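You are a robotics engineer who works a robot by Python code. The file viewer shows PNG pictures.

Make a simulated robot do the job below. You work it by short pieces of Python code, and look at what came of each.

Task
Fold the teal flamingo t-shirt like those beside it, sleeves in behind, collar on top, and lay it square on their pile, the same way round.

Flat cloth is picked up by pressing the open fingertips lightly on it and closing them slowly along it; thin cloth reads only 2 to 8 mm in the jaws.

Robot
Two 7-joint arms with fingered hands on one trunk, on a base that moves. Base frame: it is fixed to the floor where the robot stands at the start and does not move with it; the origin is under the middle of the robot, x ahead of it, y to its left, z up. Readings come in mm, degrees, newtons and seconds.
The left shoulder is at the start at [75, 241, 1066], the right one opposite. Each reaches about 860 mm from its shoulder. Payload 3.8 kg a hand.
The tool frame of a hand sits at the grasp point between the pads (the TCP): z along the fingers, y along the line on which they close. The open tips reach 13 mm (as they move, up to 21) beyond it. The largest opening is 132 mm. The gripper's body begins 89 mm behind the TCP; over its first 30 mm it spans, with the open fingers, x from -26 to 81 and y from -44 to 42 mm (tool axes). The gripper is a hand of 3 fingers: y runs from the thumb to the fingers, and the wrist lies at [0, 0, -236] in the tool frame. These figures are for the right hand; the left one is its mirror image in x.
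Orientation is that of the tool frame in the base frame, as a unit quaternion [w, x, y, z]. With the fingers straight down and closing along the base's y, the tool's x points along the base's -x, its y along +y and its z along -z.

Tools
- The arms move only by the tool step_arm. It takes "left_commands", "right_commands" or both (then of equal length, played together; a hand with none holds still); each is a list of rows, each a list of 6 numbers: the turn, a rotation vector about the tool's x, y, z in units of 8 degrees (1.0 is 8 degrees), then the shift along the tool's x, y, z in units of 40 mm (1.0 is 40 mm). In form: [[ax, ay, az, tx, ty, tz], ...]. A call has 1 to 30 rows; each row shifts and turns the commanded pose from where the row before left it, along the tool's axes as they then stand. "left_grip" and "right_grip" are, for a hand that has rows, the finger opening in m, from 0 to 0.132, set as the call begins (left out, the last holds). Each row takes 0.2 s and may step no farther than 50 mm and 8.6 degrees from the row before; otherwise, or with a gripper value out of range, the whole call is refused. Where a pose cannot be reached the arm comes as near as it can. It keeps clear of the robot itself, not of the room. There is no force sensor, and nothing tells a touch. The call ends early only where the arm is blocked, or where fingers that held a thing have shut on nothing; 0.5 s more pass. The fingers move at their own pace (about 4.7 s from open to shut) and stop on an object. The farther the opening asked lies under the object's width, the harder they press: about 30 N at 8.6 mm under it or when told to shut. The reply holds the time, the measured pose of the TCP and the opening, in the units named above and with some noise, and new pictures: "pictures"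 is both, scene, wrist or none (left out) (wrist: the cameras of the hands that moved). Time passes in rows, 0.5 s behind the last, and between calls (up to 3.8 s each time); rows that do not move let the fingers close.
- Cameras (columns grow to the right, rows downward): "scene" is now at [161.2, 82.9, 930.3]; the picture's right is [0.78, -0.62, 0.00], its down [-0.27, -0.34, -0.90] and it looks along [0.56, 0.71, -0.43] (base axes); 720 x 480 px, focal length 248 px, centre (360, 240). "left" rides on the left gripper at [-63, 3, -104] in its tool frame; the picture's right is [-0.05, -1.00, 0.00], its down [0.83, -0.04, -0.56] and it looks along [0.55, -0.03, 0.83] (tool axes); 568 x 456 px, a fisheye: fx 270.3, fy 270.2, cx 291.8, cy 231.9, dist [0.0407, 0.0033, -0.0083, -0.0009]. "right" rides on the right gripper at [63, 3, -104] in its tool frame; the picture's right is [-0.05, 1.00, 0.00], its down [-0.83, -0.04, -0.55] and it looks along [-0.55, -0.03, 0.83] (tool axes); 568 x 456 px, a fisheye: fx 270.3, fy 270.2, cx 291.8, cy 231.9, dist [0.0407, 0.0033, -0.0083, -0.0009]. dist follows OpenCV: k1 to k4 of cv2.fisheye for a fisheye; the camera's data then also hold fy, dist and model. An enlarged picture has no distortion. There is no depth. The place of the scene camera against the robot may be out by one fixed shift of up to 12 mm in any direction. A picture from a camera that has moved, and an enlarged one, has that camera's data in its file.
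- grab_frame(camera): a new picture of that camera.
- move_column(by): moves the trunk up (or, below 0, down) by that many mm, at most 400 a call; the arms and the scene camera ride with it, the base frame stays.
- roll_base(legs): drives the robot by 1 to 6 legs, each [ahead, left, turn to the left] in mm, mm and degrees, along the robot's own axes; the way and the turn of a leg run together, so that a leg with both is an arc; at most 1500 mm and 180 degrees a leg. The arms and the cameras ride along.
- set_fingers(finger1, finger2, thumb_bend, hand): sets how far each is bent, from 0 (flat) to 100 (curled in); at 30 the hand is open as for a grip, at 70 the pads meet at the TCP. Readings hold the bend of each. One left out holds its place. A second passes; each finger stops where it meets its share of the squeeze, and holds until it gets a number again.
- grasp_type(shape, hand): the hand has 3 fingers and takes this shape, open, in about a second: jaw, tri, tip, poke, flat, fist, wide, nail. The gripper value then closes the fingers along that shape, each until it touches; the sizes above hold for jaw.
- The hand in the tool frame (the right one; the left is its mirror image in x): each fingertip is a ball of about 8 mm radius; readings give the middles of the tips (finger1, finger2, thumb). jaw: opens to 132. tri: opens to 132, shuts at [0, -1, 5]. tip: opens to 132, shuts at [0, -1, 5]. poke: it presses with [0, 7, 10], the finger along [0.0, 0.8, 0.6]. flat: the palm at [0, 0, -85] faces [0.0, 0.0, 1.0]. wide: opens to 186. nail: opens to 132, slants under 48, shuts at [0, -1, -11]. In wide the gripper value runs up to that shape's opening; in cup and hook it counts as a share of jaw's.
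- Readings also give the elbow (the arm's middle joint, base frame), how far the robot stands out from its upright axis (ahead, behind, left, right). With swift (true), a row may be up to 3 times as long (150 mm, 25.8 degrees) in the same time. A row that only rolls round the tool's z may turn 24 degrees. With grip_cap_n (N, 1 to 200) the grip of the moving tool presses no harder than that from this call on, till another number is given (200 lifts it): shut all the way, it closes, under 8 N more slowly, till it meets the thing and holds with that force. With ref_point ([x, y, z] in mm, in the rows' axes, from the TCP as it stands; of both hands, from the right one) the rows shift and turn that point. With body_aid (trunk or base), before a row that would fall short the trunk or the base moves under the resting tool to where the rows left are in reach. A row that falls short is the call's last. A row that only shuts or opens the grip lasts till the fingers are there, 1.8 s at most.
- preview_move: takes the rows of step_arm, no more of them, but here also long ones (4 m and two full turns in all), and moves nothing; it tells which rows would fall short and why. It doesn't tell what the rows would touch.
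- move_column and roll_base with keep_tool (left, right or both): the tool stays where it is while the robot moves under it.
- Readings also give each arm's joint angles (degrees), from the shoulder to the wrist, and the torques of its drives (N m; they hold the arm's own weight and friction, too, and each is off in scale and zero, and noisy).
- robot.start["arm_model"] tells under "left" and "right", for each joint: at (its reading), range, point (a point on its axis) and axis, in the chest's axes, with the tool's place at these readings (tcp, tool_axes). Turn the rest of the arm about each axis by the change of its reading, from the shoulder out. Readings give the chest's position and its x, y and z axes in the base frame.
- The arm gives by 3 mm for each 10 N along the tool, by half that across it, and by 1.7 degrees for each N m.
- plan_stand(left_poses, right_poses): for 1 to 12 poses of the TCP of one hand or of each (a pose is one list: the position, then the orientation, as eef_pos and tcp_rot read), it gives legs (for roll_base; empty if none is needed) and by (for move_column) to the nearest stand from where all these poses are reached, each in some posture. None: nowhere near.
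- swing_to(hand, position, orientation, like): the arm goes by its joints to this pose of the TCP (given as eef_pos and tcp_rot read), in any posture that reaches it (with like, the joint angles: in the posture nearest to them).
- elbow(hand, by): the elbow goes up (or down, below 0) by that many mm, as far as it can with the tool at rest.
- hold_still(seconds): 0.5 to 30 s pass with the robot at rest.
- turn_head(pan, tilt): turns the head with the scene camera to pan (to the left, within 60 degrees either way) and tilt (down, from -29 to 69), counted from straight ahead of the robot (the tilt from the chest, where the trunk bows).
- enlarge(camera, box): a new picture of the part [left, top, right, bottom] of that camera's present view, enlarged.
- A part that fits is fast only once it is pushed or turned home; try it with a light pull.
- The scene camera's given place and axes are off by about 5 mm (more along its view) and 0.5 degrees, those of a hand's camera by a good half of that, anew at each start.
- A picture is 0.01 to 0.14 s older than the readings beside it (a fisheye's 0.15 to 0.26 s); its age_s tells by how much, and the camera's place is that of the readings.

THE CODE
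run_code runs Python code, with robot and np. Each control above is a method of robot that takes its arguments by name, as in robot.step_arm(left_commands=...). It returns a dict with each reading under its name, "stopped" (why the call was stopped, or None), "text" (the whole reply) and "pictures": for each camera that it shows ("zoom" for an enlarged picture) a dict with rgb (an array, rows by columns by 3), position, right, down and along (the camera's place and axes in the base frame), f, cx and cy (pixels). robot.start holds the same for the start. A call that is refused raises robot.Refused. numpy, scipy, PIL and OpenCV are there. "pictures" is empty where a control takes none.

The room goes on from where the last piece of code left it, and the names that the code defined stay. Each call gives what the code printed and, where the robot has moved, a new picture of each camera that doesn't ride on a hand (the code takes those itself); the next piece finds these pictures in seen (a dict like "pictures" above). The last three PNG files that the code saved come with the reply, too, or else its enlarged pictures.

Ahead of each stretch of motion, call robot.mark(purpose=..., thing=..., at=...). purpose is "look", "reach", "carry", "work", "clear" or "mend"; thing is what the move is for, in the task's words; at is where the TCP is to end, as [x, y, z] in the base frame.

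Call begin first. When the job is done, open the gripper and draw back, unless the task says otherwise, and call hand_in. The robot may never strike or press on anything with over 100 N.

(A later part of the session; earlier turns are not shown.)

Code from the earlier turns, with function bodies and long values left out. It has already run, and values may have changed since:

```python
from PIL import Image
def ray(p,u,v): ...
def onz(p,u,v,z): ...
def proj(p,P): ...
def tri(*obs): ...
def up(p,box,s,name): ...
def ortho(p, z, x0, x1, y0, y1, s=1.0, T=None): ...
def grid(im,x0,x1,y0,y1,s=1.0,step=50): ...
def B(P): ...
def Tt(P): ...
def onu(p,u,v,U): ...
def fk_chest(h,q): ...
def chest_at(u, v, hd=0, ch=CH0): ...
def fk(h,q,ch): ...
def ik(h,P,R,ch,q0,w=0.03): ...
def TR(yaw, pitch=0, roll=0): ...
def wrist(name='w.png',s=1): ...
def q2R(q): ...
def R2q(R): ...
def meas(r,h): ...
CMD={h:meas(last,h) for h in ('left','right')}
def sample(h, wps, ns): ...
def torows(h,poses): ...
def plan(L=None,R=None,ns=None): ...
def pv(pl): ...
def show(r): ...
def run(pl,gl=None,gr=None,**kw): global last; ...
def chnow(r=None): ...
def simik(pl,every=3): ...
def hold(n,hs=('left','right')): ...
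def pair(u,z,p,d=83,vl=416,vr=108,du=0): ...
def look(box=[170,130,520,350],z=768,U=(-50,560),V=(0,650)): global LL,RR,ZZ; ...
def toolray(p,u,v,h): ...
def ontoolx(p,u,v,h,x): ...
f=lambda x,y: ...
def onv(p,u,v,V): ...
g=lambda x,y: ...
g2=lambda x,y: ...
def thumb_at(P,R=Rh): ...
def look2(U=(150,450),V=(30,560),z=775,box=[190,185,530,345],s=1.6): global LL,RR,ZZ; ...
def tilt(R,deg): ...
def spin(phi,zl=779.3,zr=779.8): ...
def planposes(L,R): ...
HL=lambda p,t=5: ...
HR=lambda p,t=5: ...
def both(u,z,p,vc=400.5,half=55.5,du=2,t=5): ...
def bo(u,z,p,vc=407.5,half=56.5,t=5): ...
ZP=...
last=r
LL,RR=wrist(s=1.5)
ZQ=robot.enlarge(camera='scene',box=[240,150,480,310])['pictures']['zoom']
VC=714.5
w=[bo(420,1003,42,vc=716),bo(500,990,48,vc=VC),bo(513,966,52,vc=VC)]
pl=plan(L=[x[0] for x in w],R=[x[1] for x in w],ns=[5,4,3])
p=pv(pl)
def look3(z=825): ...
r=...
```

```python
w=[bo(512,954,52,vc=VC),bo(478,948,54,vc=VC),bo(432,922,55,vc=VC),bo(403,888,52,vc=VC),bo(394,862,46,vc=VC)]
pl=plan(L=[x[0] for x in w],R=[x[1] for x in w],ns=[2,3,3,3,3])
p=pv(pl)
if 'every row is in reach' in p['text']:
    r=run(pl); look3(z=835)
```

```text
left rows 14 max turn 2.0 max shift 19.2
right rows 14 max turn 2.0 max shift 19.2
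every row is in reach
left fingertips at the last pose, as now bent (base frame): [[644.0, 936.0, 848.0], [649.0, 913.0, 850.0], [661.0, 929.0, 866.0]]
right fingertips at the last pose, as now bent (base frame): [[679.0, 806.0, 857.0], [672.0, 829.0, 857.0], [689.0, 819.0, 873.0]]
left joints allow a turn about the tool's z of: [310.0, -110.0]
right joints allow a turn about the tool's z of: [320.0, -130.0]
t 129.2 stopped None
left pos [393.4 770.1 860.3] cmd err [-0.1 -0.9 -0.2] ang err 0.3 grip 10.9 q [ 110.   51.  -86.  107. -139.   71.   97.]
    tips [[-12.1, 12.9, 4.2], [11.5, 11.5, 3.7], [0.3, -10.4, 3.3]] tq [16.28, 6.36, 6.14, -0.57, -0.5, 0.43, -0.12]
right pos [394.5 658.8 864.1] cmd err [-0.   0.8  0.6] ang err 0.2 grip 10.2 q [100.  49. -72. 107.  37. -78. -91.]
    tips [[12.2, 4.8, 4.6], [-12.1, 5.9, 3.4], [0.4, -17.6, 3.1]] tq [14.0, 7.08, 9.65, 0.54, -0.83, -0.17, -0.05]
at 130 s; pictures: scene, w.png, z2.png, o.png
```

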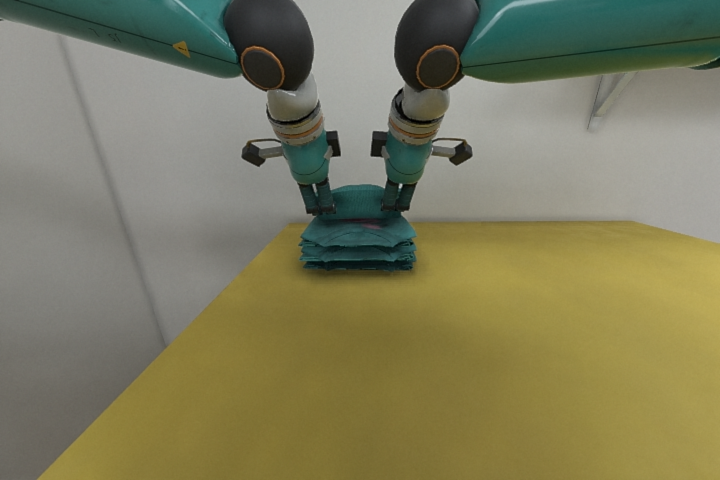

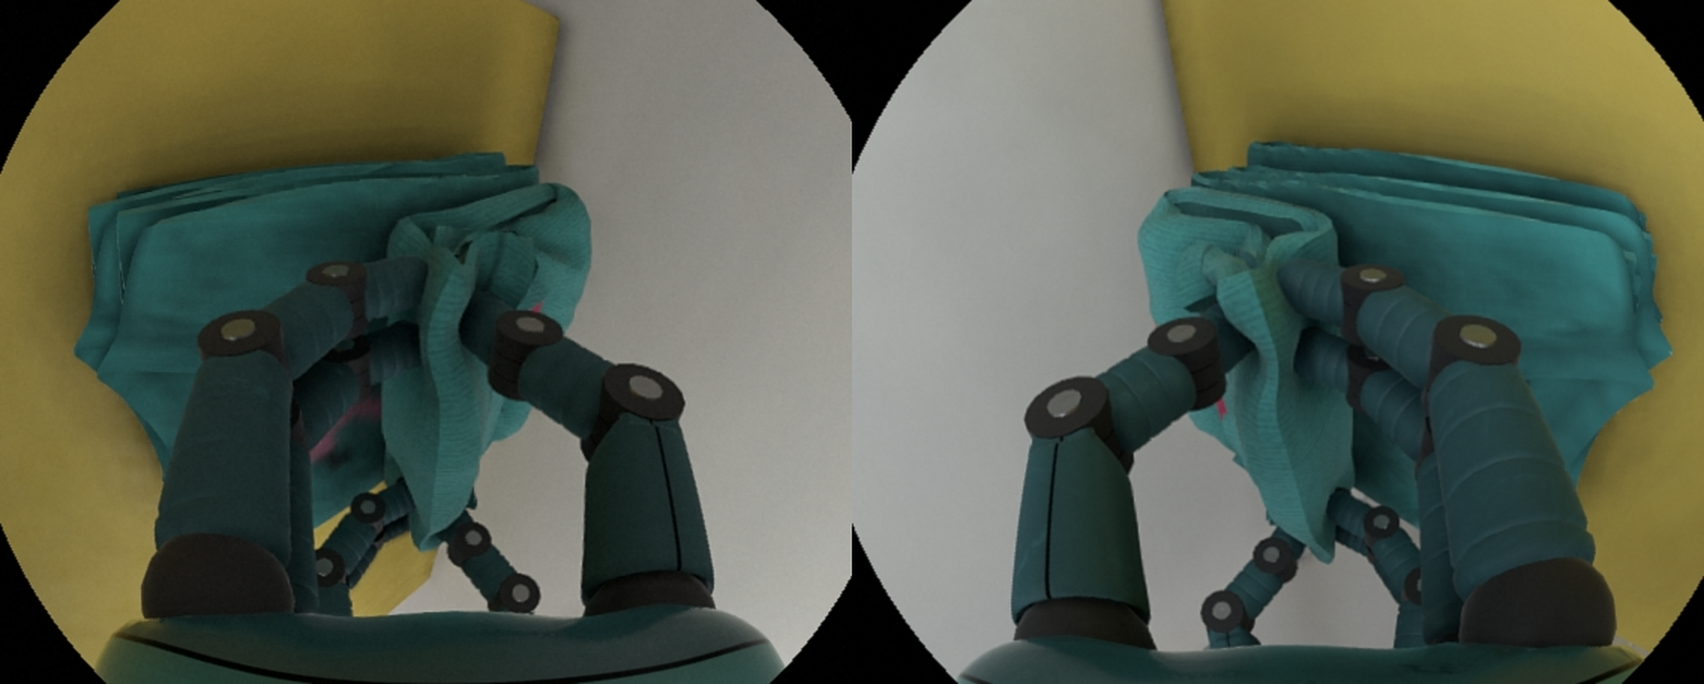

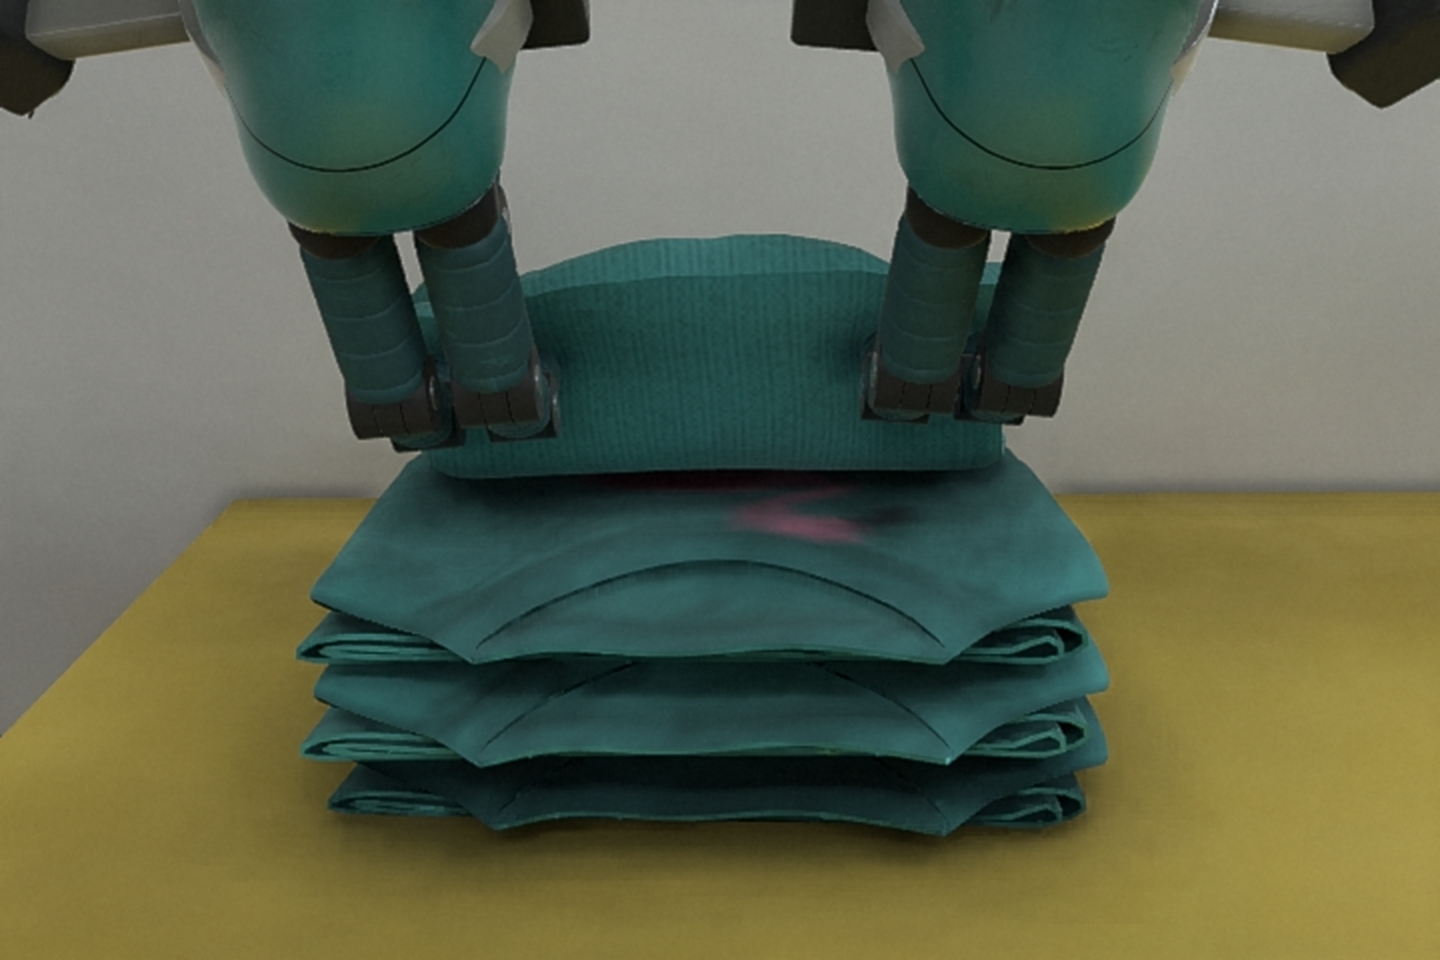

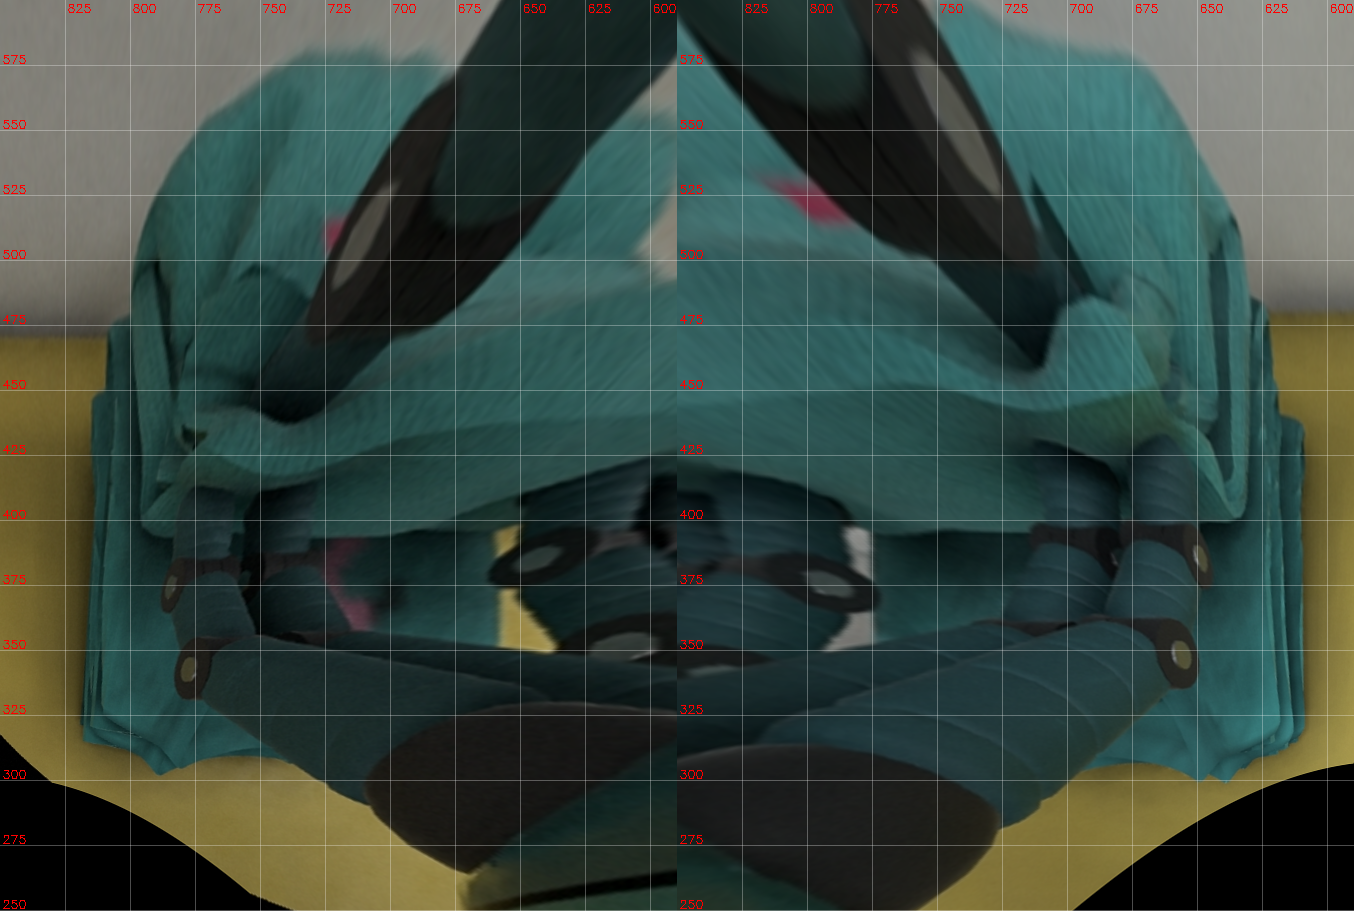

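```python
ZL=robot.enlarge(camera='left',box=[240,80,420,260])['pictures']['zoom']; ZR=robot.enlarge(camera='right',box=[170,80,350,260])['pictures']['zoom']
Image.fromarray(np.hstack([ZL['rgb'],ZR['rgb']])).resize((1600,800),Image.LANCZOS).save('o.png')
for nm,p_,pts,V in (('L mine',LL,((545,184),(570,190),(480,205),(395,222)),797),('L pile',LL,((538,178),),802),('R mine',RR,((1170-852,190),(1250-852,203),(1330-852,222)),637),('R pile',RR,((1192-852,183),),630)):
    print(nm,[onv(p_,x/1.5,y/1.5,V).round().tolist() for x,y in pts])
```

```text
L mine [[494.0, 797.0, 831.0], [500.0, 797.0, 841.0], [431.0, 797.0, 840.0], [392.0, 797.0, 839.0]]
L pile [[479.0, 802.0, 834.0]]
R mine [[523.0, 637.0, 828.0], [452.0, 637.0, 828.0], [407.0, 637.0, 830.0]]
R pile [[491.0, 630.0, 831.0]]
at 132 s; pictures: o.png
```

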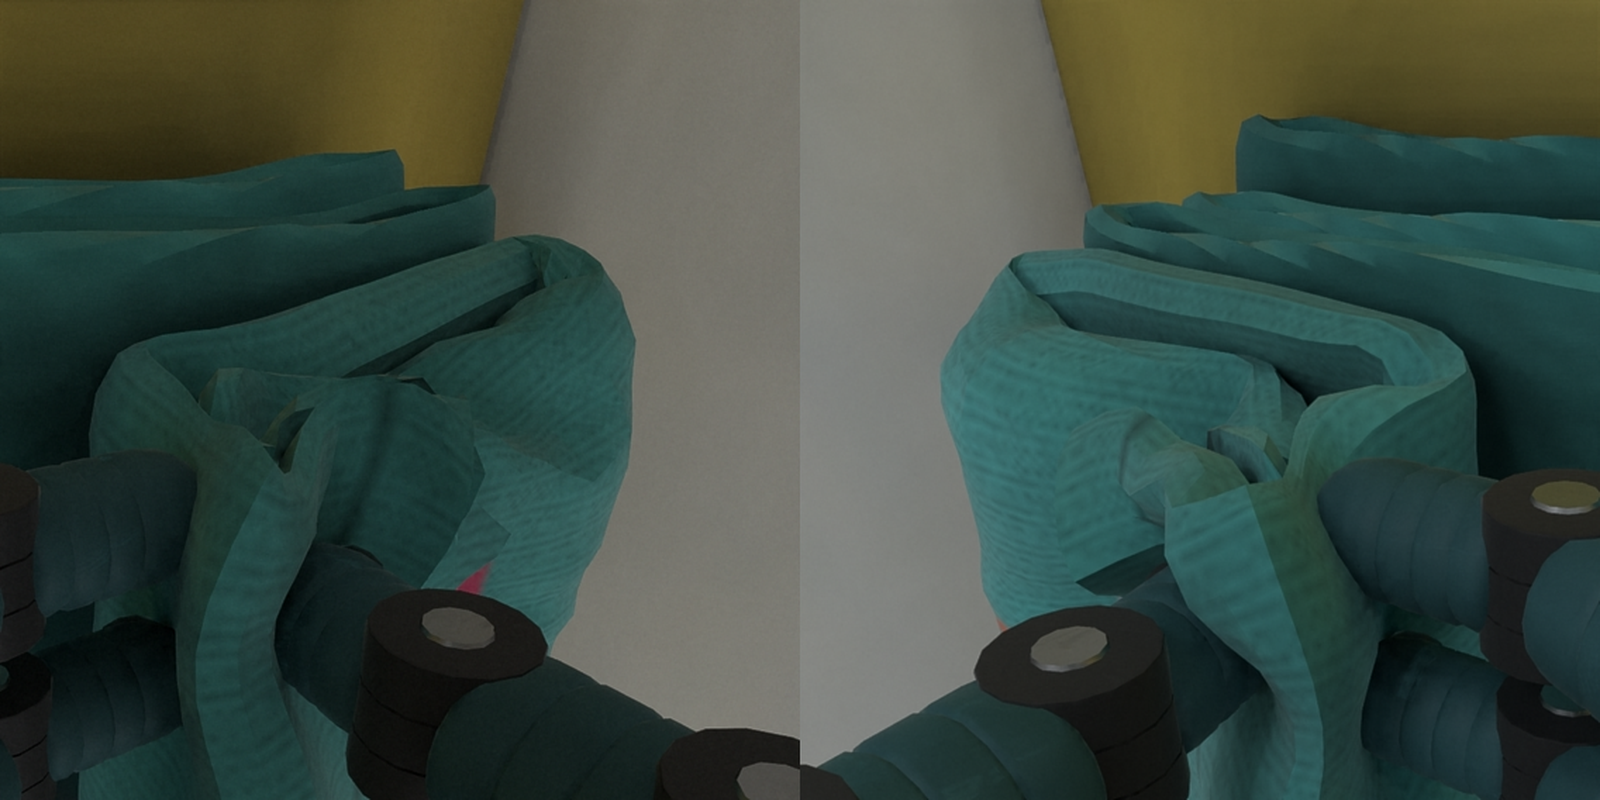

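```python
w=[bo(383,858,44,vc=VC)]
pl=plan(L=[x[0] for x in w],R=[x[1] for x in w],ns=[3]); r=run(pl)
robot.mark(purpose='clear',thing='folded teal flamingo t-shirt (on the pile)',at=B([362,771,872]).tolist())
w=[bo(374,864,32,vc=VC),bo(362,872,8,vc=VC)]
pl=plan(L=[x[0] for x in w],R=[x[1] for x in w],ns=[5,7])
p=pv(pl)
if 'every row is in reach' in p['text']:
    r=run(pl,gl=70,gr=70); look3(z=845)
```

```text
left rows 3 max turn 0.7 max shift 3.9
right rows 3 max turn 0.7 max shift 3.9
left joints allow a turn about the tool's z of: [310.0, -110.0]
right joints allow a turn about the tool's z of: [320.0, -130.0]
t 132.9 stopped None
left pos [382.8 770.4 857.2] cmd err [ 0.3 -0.6  0.7] ang err 0.3 grip 10.9 q [ 111.   51.  -87.  109. -137.   71.   97.]
    tips [[-12.1, 12.9, 4.2], [11.5, 11.5, 3.7], [0.3, -10.4, 3.3]] tq [15.39, 6.91, 6.1, -0.3, -0.33, 0.43, -0.14]
right pos [384.  658.6 859.4] cmd err [ 0.5  0.6 -0.1] ang err 0.1 grip 10.2 q [100.  49. -72. 108.  39. -78. -91.]
    tips [[12.2, 4.8, 4.6], [-12.1, 5.9, 3.4], [0.4, -17.6, 3.1]] tq [13.71, 6.83, 9.69, 0.01, -0.58, -0.13, -0.06]
left rows 12 max turn 3.4 max shift 2.2
right rows 12 max turn 3.4 max shift 2.2
every row is in reach
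left fingertips at the last pose, as now bent (base frame): [[607.0, 929.0, 864.0], [612.0, 905.0, 866.0], [631.0, 922.0, 869.0]]
right fingertips at the last pose, as now bent (base frame): [[644.0, 798.0, 868.0], [637.0, 821.0, 870.0], [662.0, 814.0, 873.0]]
left joints allow a turn about the tool's z of: [230.0, -110.0]
right joints allow a turn about the tool's z of: [300.0, -50.0]
t 135.9 stopped None
left pos [361.3 770.5 870.9] cmd err [-0.2 -0.5  0.4] ang err 0.1 grip 69.7 q [116.  47. -80.  82. -88.  78.  62.]
    tips [[-11.7, 43.1, 4.1], [12.0, 43.9, 5.0], [0.2, -44.1, 3.5]] tq [17.22, 6.82, 6.14, -0.07, -0.01, -0.02, -0.05]
right pos [362.7 658.8 873.8] cmd err [0.2 0.8 0.3] ang err 0.3 grip 70.4 q [ 107.   44.  -64.   82.   82.  -88. -119.]
    tips [[11.1, 43.5, 5.0], [-12.6, 43.3, 4.7], [0.2, -43.8, 3.4]] tq [15.77, 6.11, 9.47, 0.02, 0.04, 0.02, -0.04]
at 136 s; pictures: scene, w.png, z2.png, o.png
```

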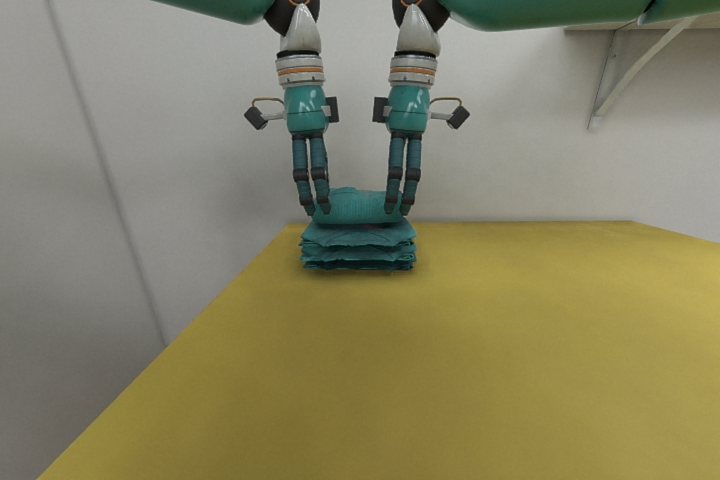

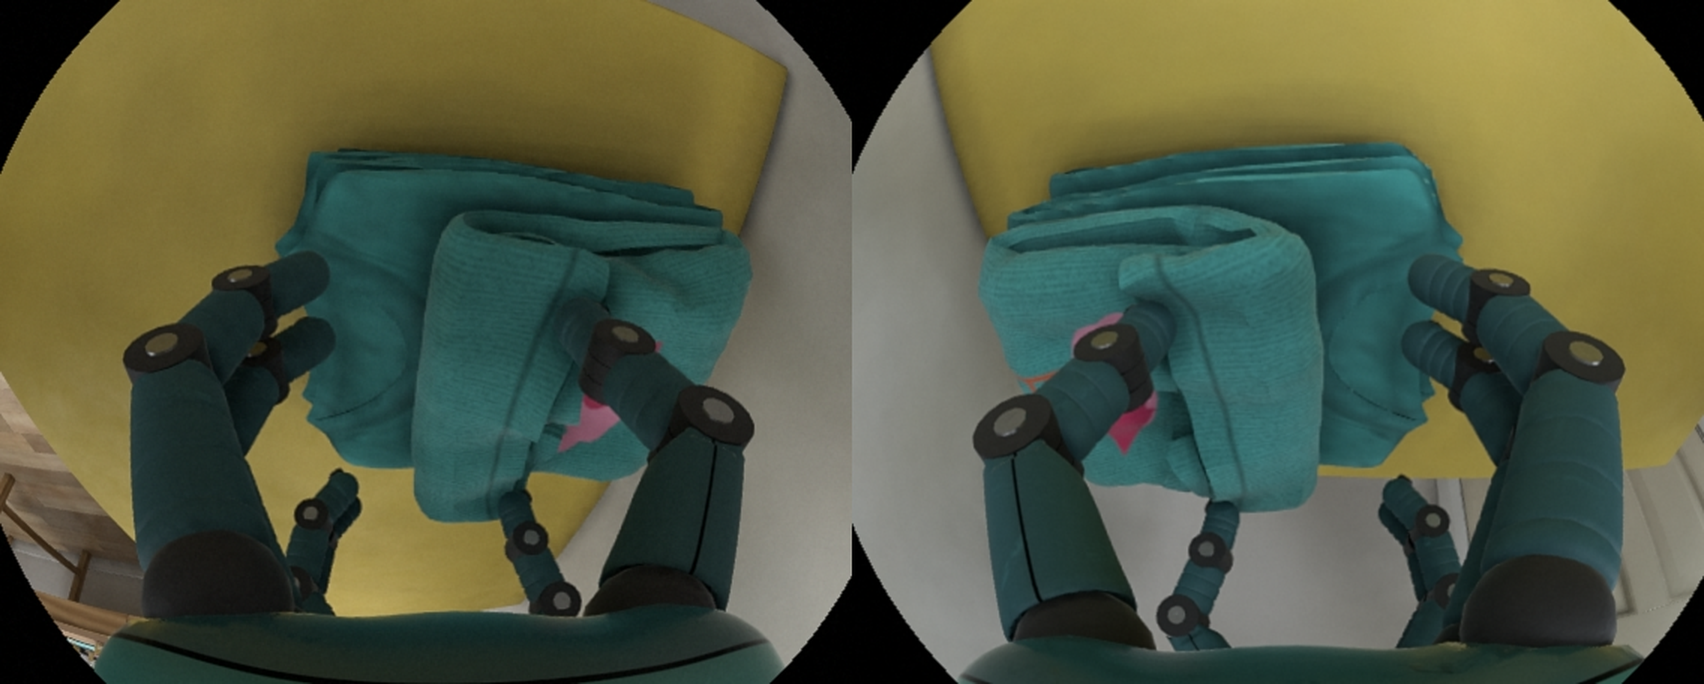

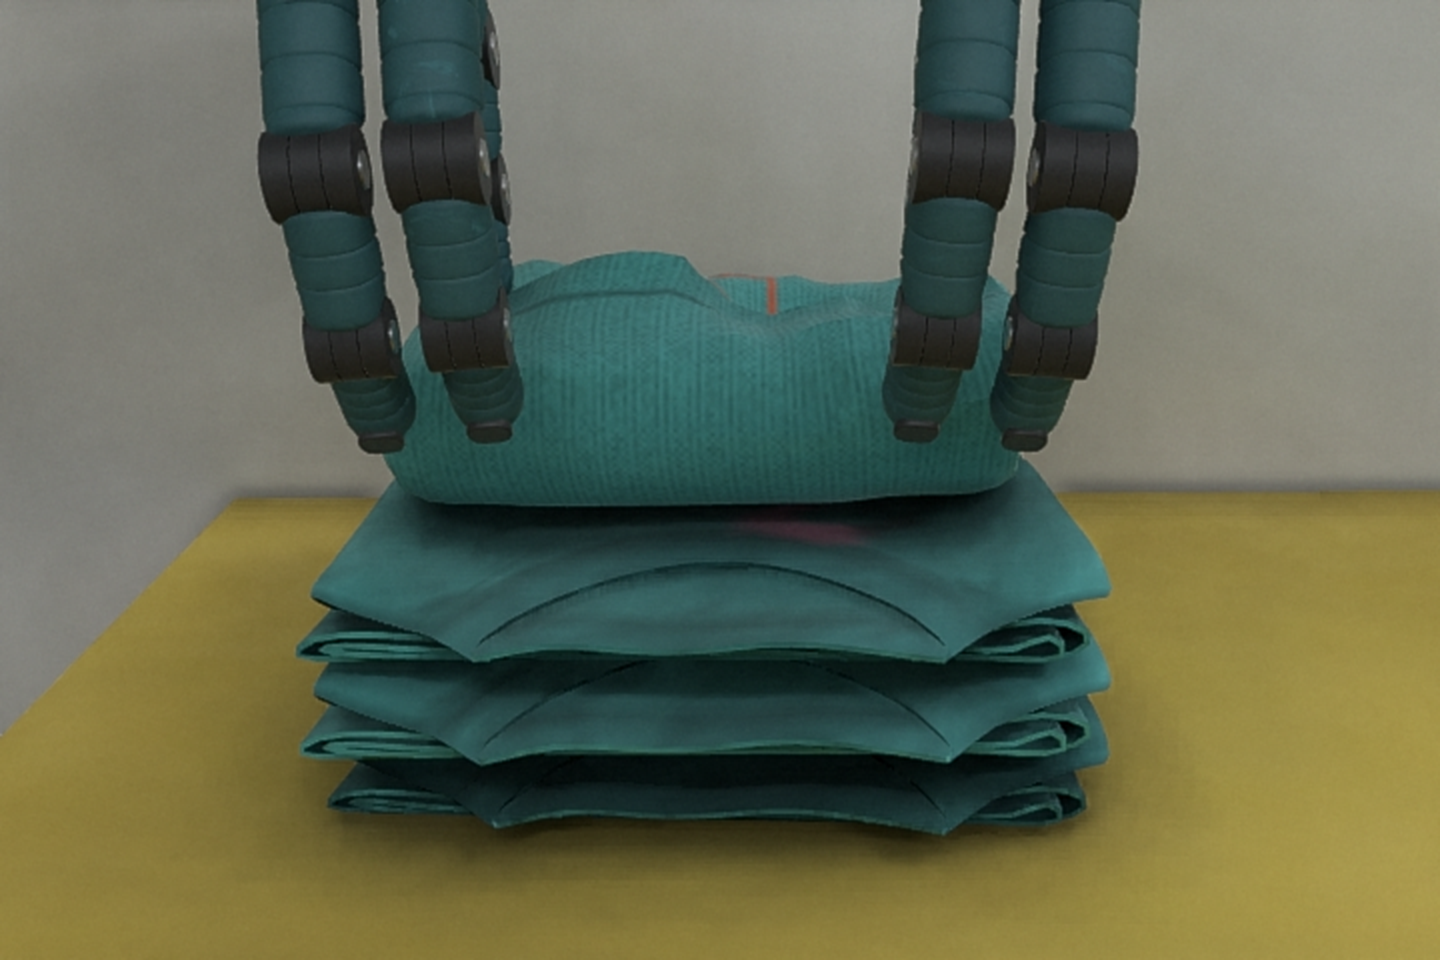

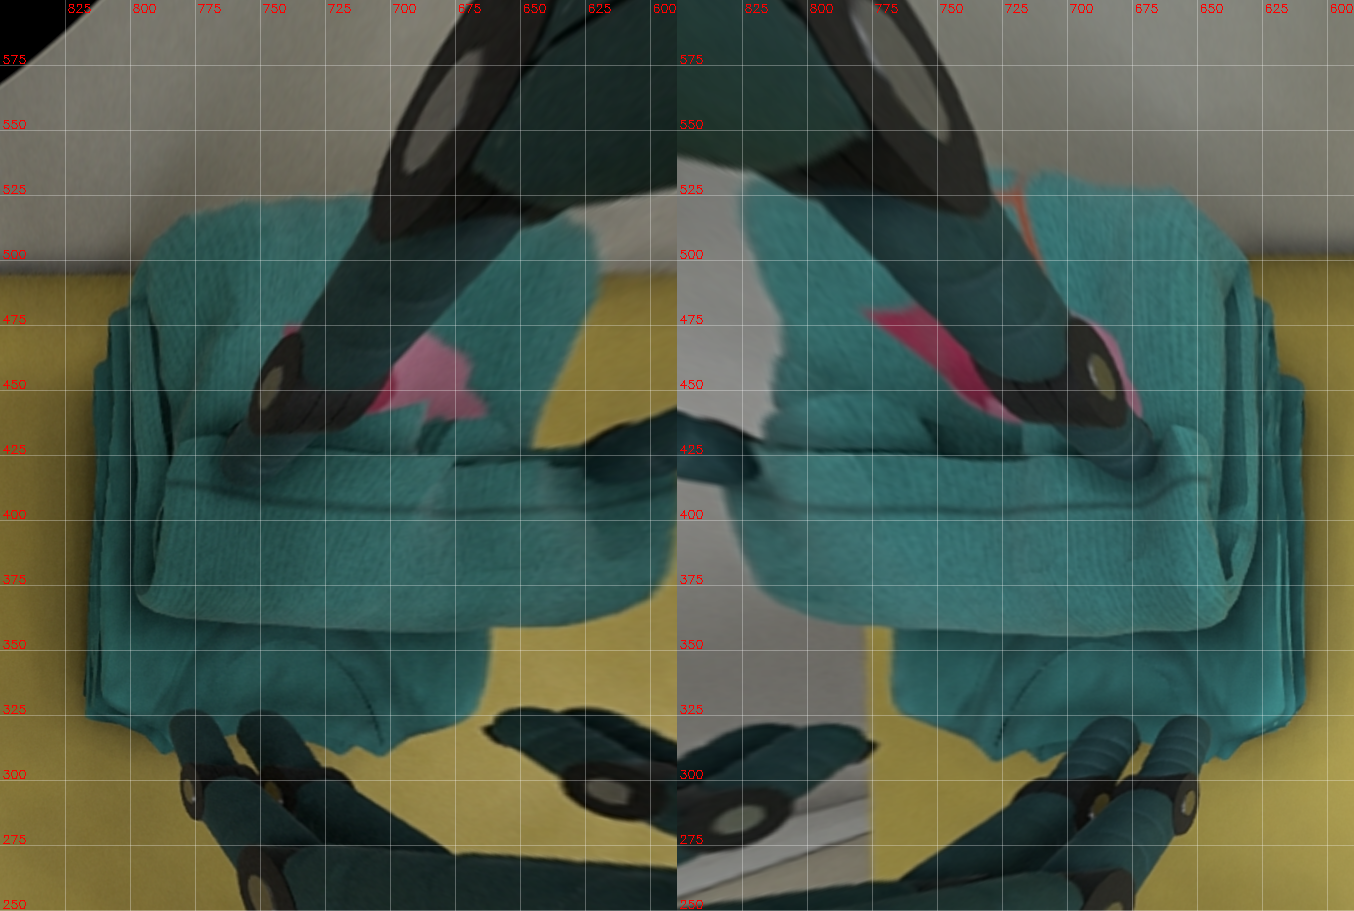

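```python
look3()
print(CMD)
```

```text
{'left': (array([361.5, 771. , 870.5]), array([[-0. , -1. ,  0.1],
       [-1. , -0. , -0.1],
       [ 0.1, -0.1, -1. ]])), 'right': (array([362.5, 658. , 873.5]), array([[-0. , -1. ,  0.1],
       [-1. ,  0. ,  0.1],
       [-0.1, -0.1, -1. ]]))}
at 136 s; pictures: w.png, z2.png, o.png
```

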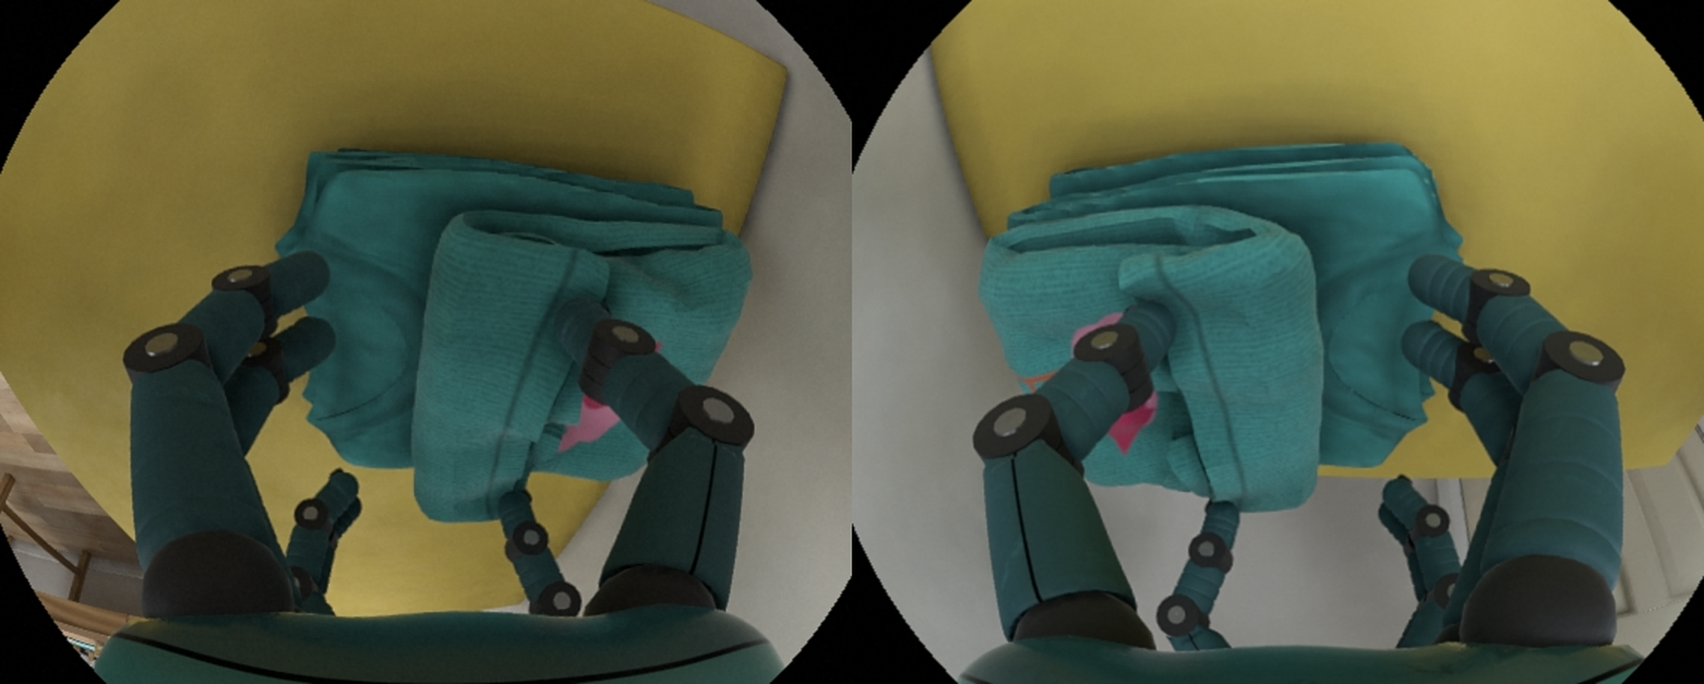

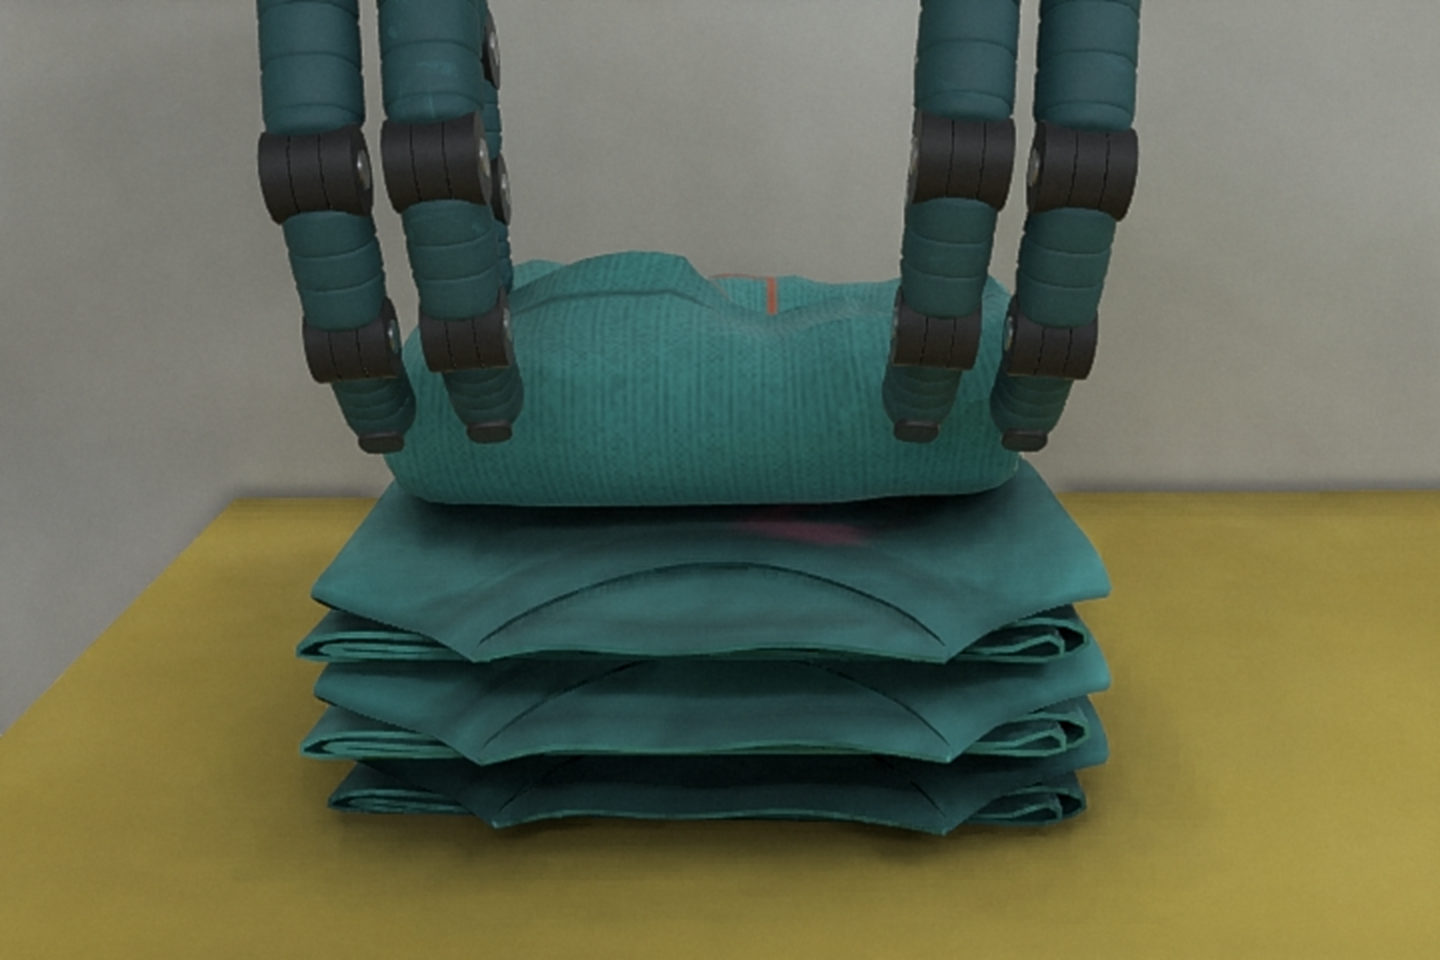

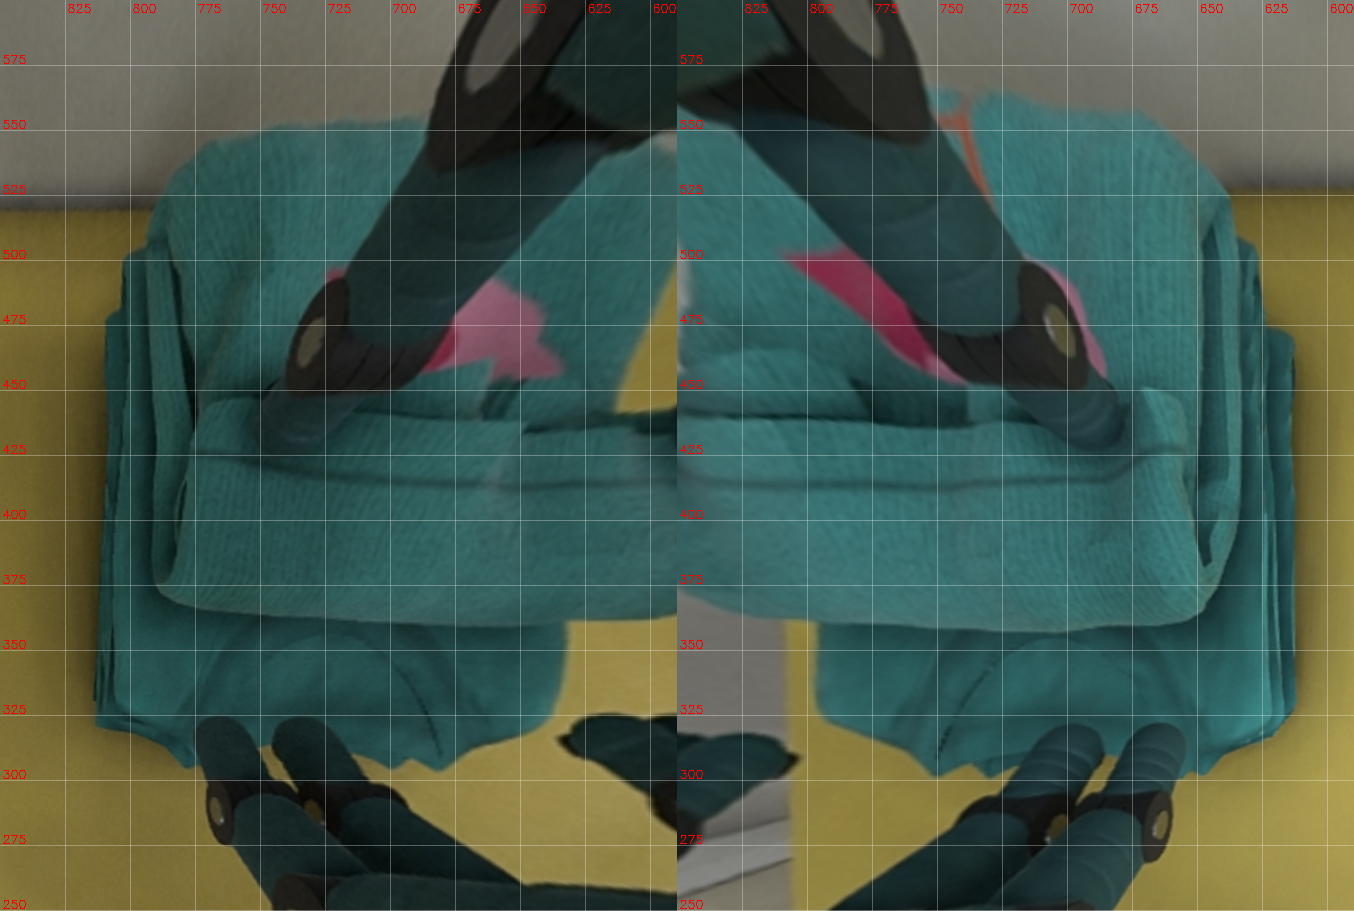

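```python
from PIL import Image
a=robot.enlarge(camera='left',box=[270,120,520,360])['pictures']['zoom']
b=robot.enlarge(camera='right',box=[70,120,320,360])['pictures']['zoom']
Image.fromarray(a['rgb']).save('a.png'); Image.fromarray(b['rgb']).save('b.png')
print(a['rgb'].shape,b['rgb'].shape)
print(last['text'])
```

```text
(568, 568, 3) (568, 568, 3)
t: 135.9
left_eef_pos: [620.2, 919.8, 870.9]
left_tcp_rot: [-0.028, 0.777, -0.625, 0.078]
left_grip_width: 69.7
left_shape: jaw
left_bend: [49.0, 49.0, 48.0]
left_fingertips: [[-11.7, 43.1, 4.1], [12.0, 43.9, 5.0], [0.2, -44.1, 3.5]]
left_joint angles: [115.6, 46.6, -79.8, 82.2, -88.3, 78.5, 61.6]
left_joint torques: [17.22, 6.82, 6.14, -0.07, -0.01, -0.02, -0.05]
left_elbow: [365.2, 1137.0, 1116.9]
right_eef_pos: [644.8, 810.8, 873.8]
right_tcp_rot: [-0.084, 0.772, -0.63, 0.01]
right_grip_width: 70.4
right_shape: jaw
right_bend: [49.0, 49.0, 49.0]
right_fingertips: [[11.1, 43.5, 5.0], [-12.6, 43.3, 4.7], [0.2, -43.8, 3.4]]
right_joint angles: [106.7, 43.6, -64.2, 81.7, 81.9, -88.3, -118.8]
right_joint torques: [15.77, 6.11, 9.47, 0.02, 0.04, 0.02, -0.04]
right_elbow: [501.1, 509.0, 1073.0]
left joints allow a turn about the tool's z of: [230.0, -110.0]
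right joints allow a turn about the tool's z of: [300.0, -50.0]
trunk travel left (down, up): [-378.0, 104.0]
robot x, y, heading: [39.5, 737.6, 12.2]
stands out: [670.0, 280.0, 390.0, 390.0]
chest position: [83.3, 746.8, 1078.1]
chest axes: [[0.876, 0.1875, -0.4444], [-0.2093, 0.9778, 0.0], [0.4345, 0.093, 0.8958]]
head pan, tilt: [0.1, 19.9]
at 136 s; pictures: a.png, b.png
```

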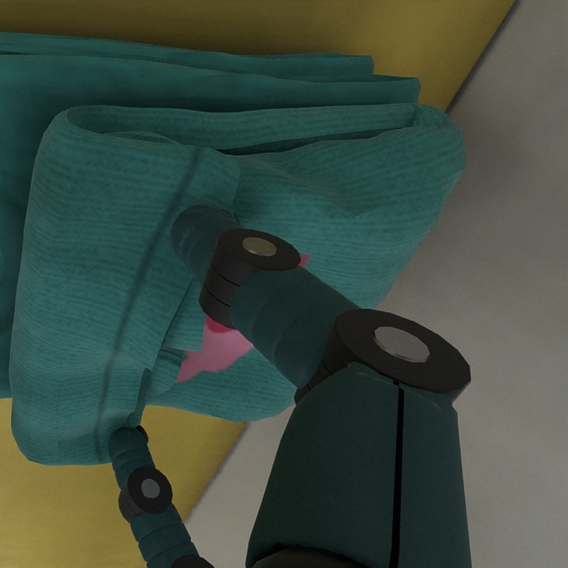

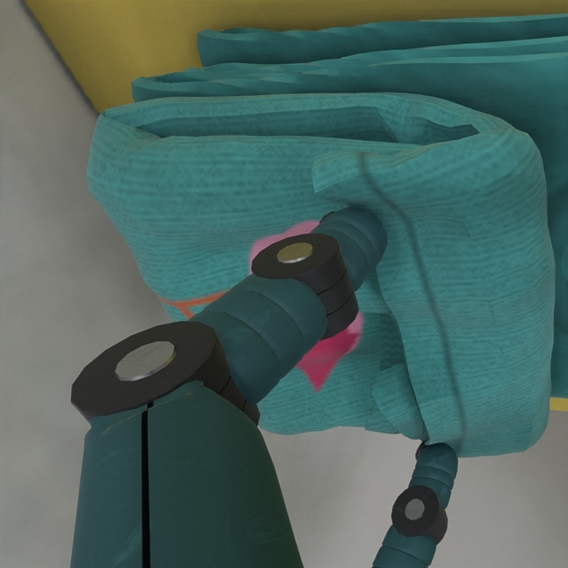

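```python
robot.mark(purpose='mend',thing='folded-back collar end of the teal flamingo t-shirt',at=B([408,714.5,892]).tolist())
w=[bo(364,890,6,vc=VC),bo(385,900,2,vc=VC),bo(408,894,-3,vc=VC)]
pl=plan(L=[x[0] for x in w],R=[x[1] for x in w],ns=[2,2,2]); p=pv(pl)
if 'every row is in reach' in p['text']:
    run(pl); look3(z=855)
```

```text
left rows 6 max turn 2.5 max shift 13.2
right rows 6 max turn 2.5 max shift 13.2
every row is in reach
left fingertips at the last pose, as now bent (base frame): [[621.0, 932.0, 889.0], [626.0, 908.0, 891.0], [708.0, 938.0, 886.0]]
right fingertips at the last pose, as now bent (base frame): [[650.0, 799.0, 892.0], [645.0, 823.0, 894.0], [733.0, 830.0, 889.0]]
left joints allow a turn about the tool's z of: [210.0, -130.0]
right joints allow a turn about the tool's z of: [310.0, -30.0]
t 137.8 stopped None
left pos [407.3 770.  892.6] cmd err [-0.2 -1.   0.1] ang err 0.2 grip 69.7 q [119.  32. -78.  45. -79.  91.  38.]
    tips [[-11.7, 43.1, 4.1], [12.0, 43.9, 5.0], [0.2, -44.1, 3.5]] tq [20.11, 7.5, 4.26, -0.05, 0.14, 0.08, -0.06]
right pos [408.8 658.4 895.6] cmd err [0.3 0.4 0.1] ang err 0.3 grip 70.4 q [ 114.   30.  -63.   44.   88.  -97. -141.]
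    tips [[11.1, 43.5, 5.0], [-12.6, 43.3, 4.7], [0.2, -43.8, 3.4]] tq [16.92, 7.31, 6.53, 1.02, -0.01, 0.09, 0.07]
at 138 s; pictures: scene, w.png, z2.png, o.png
```

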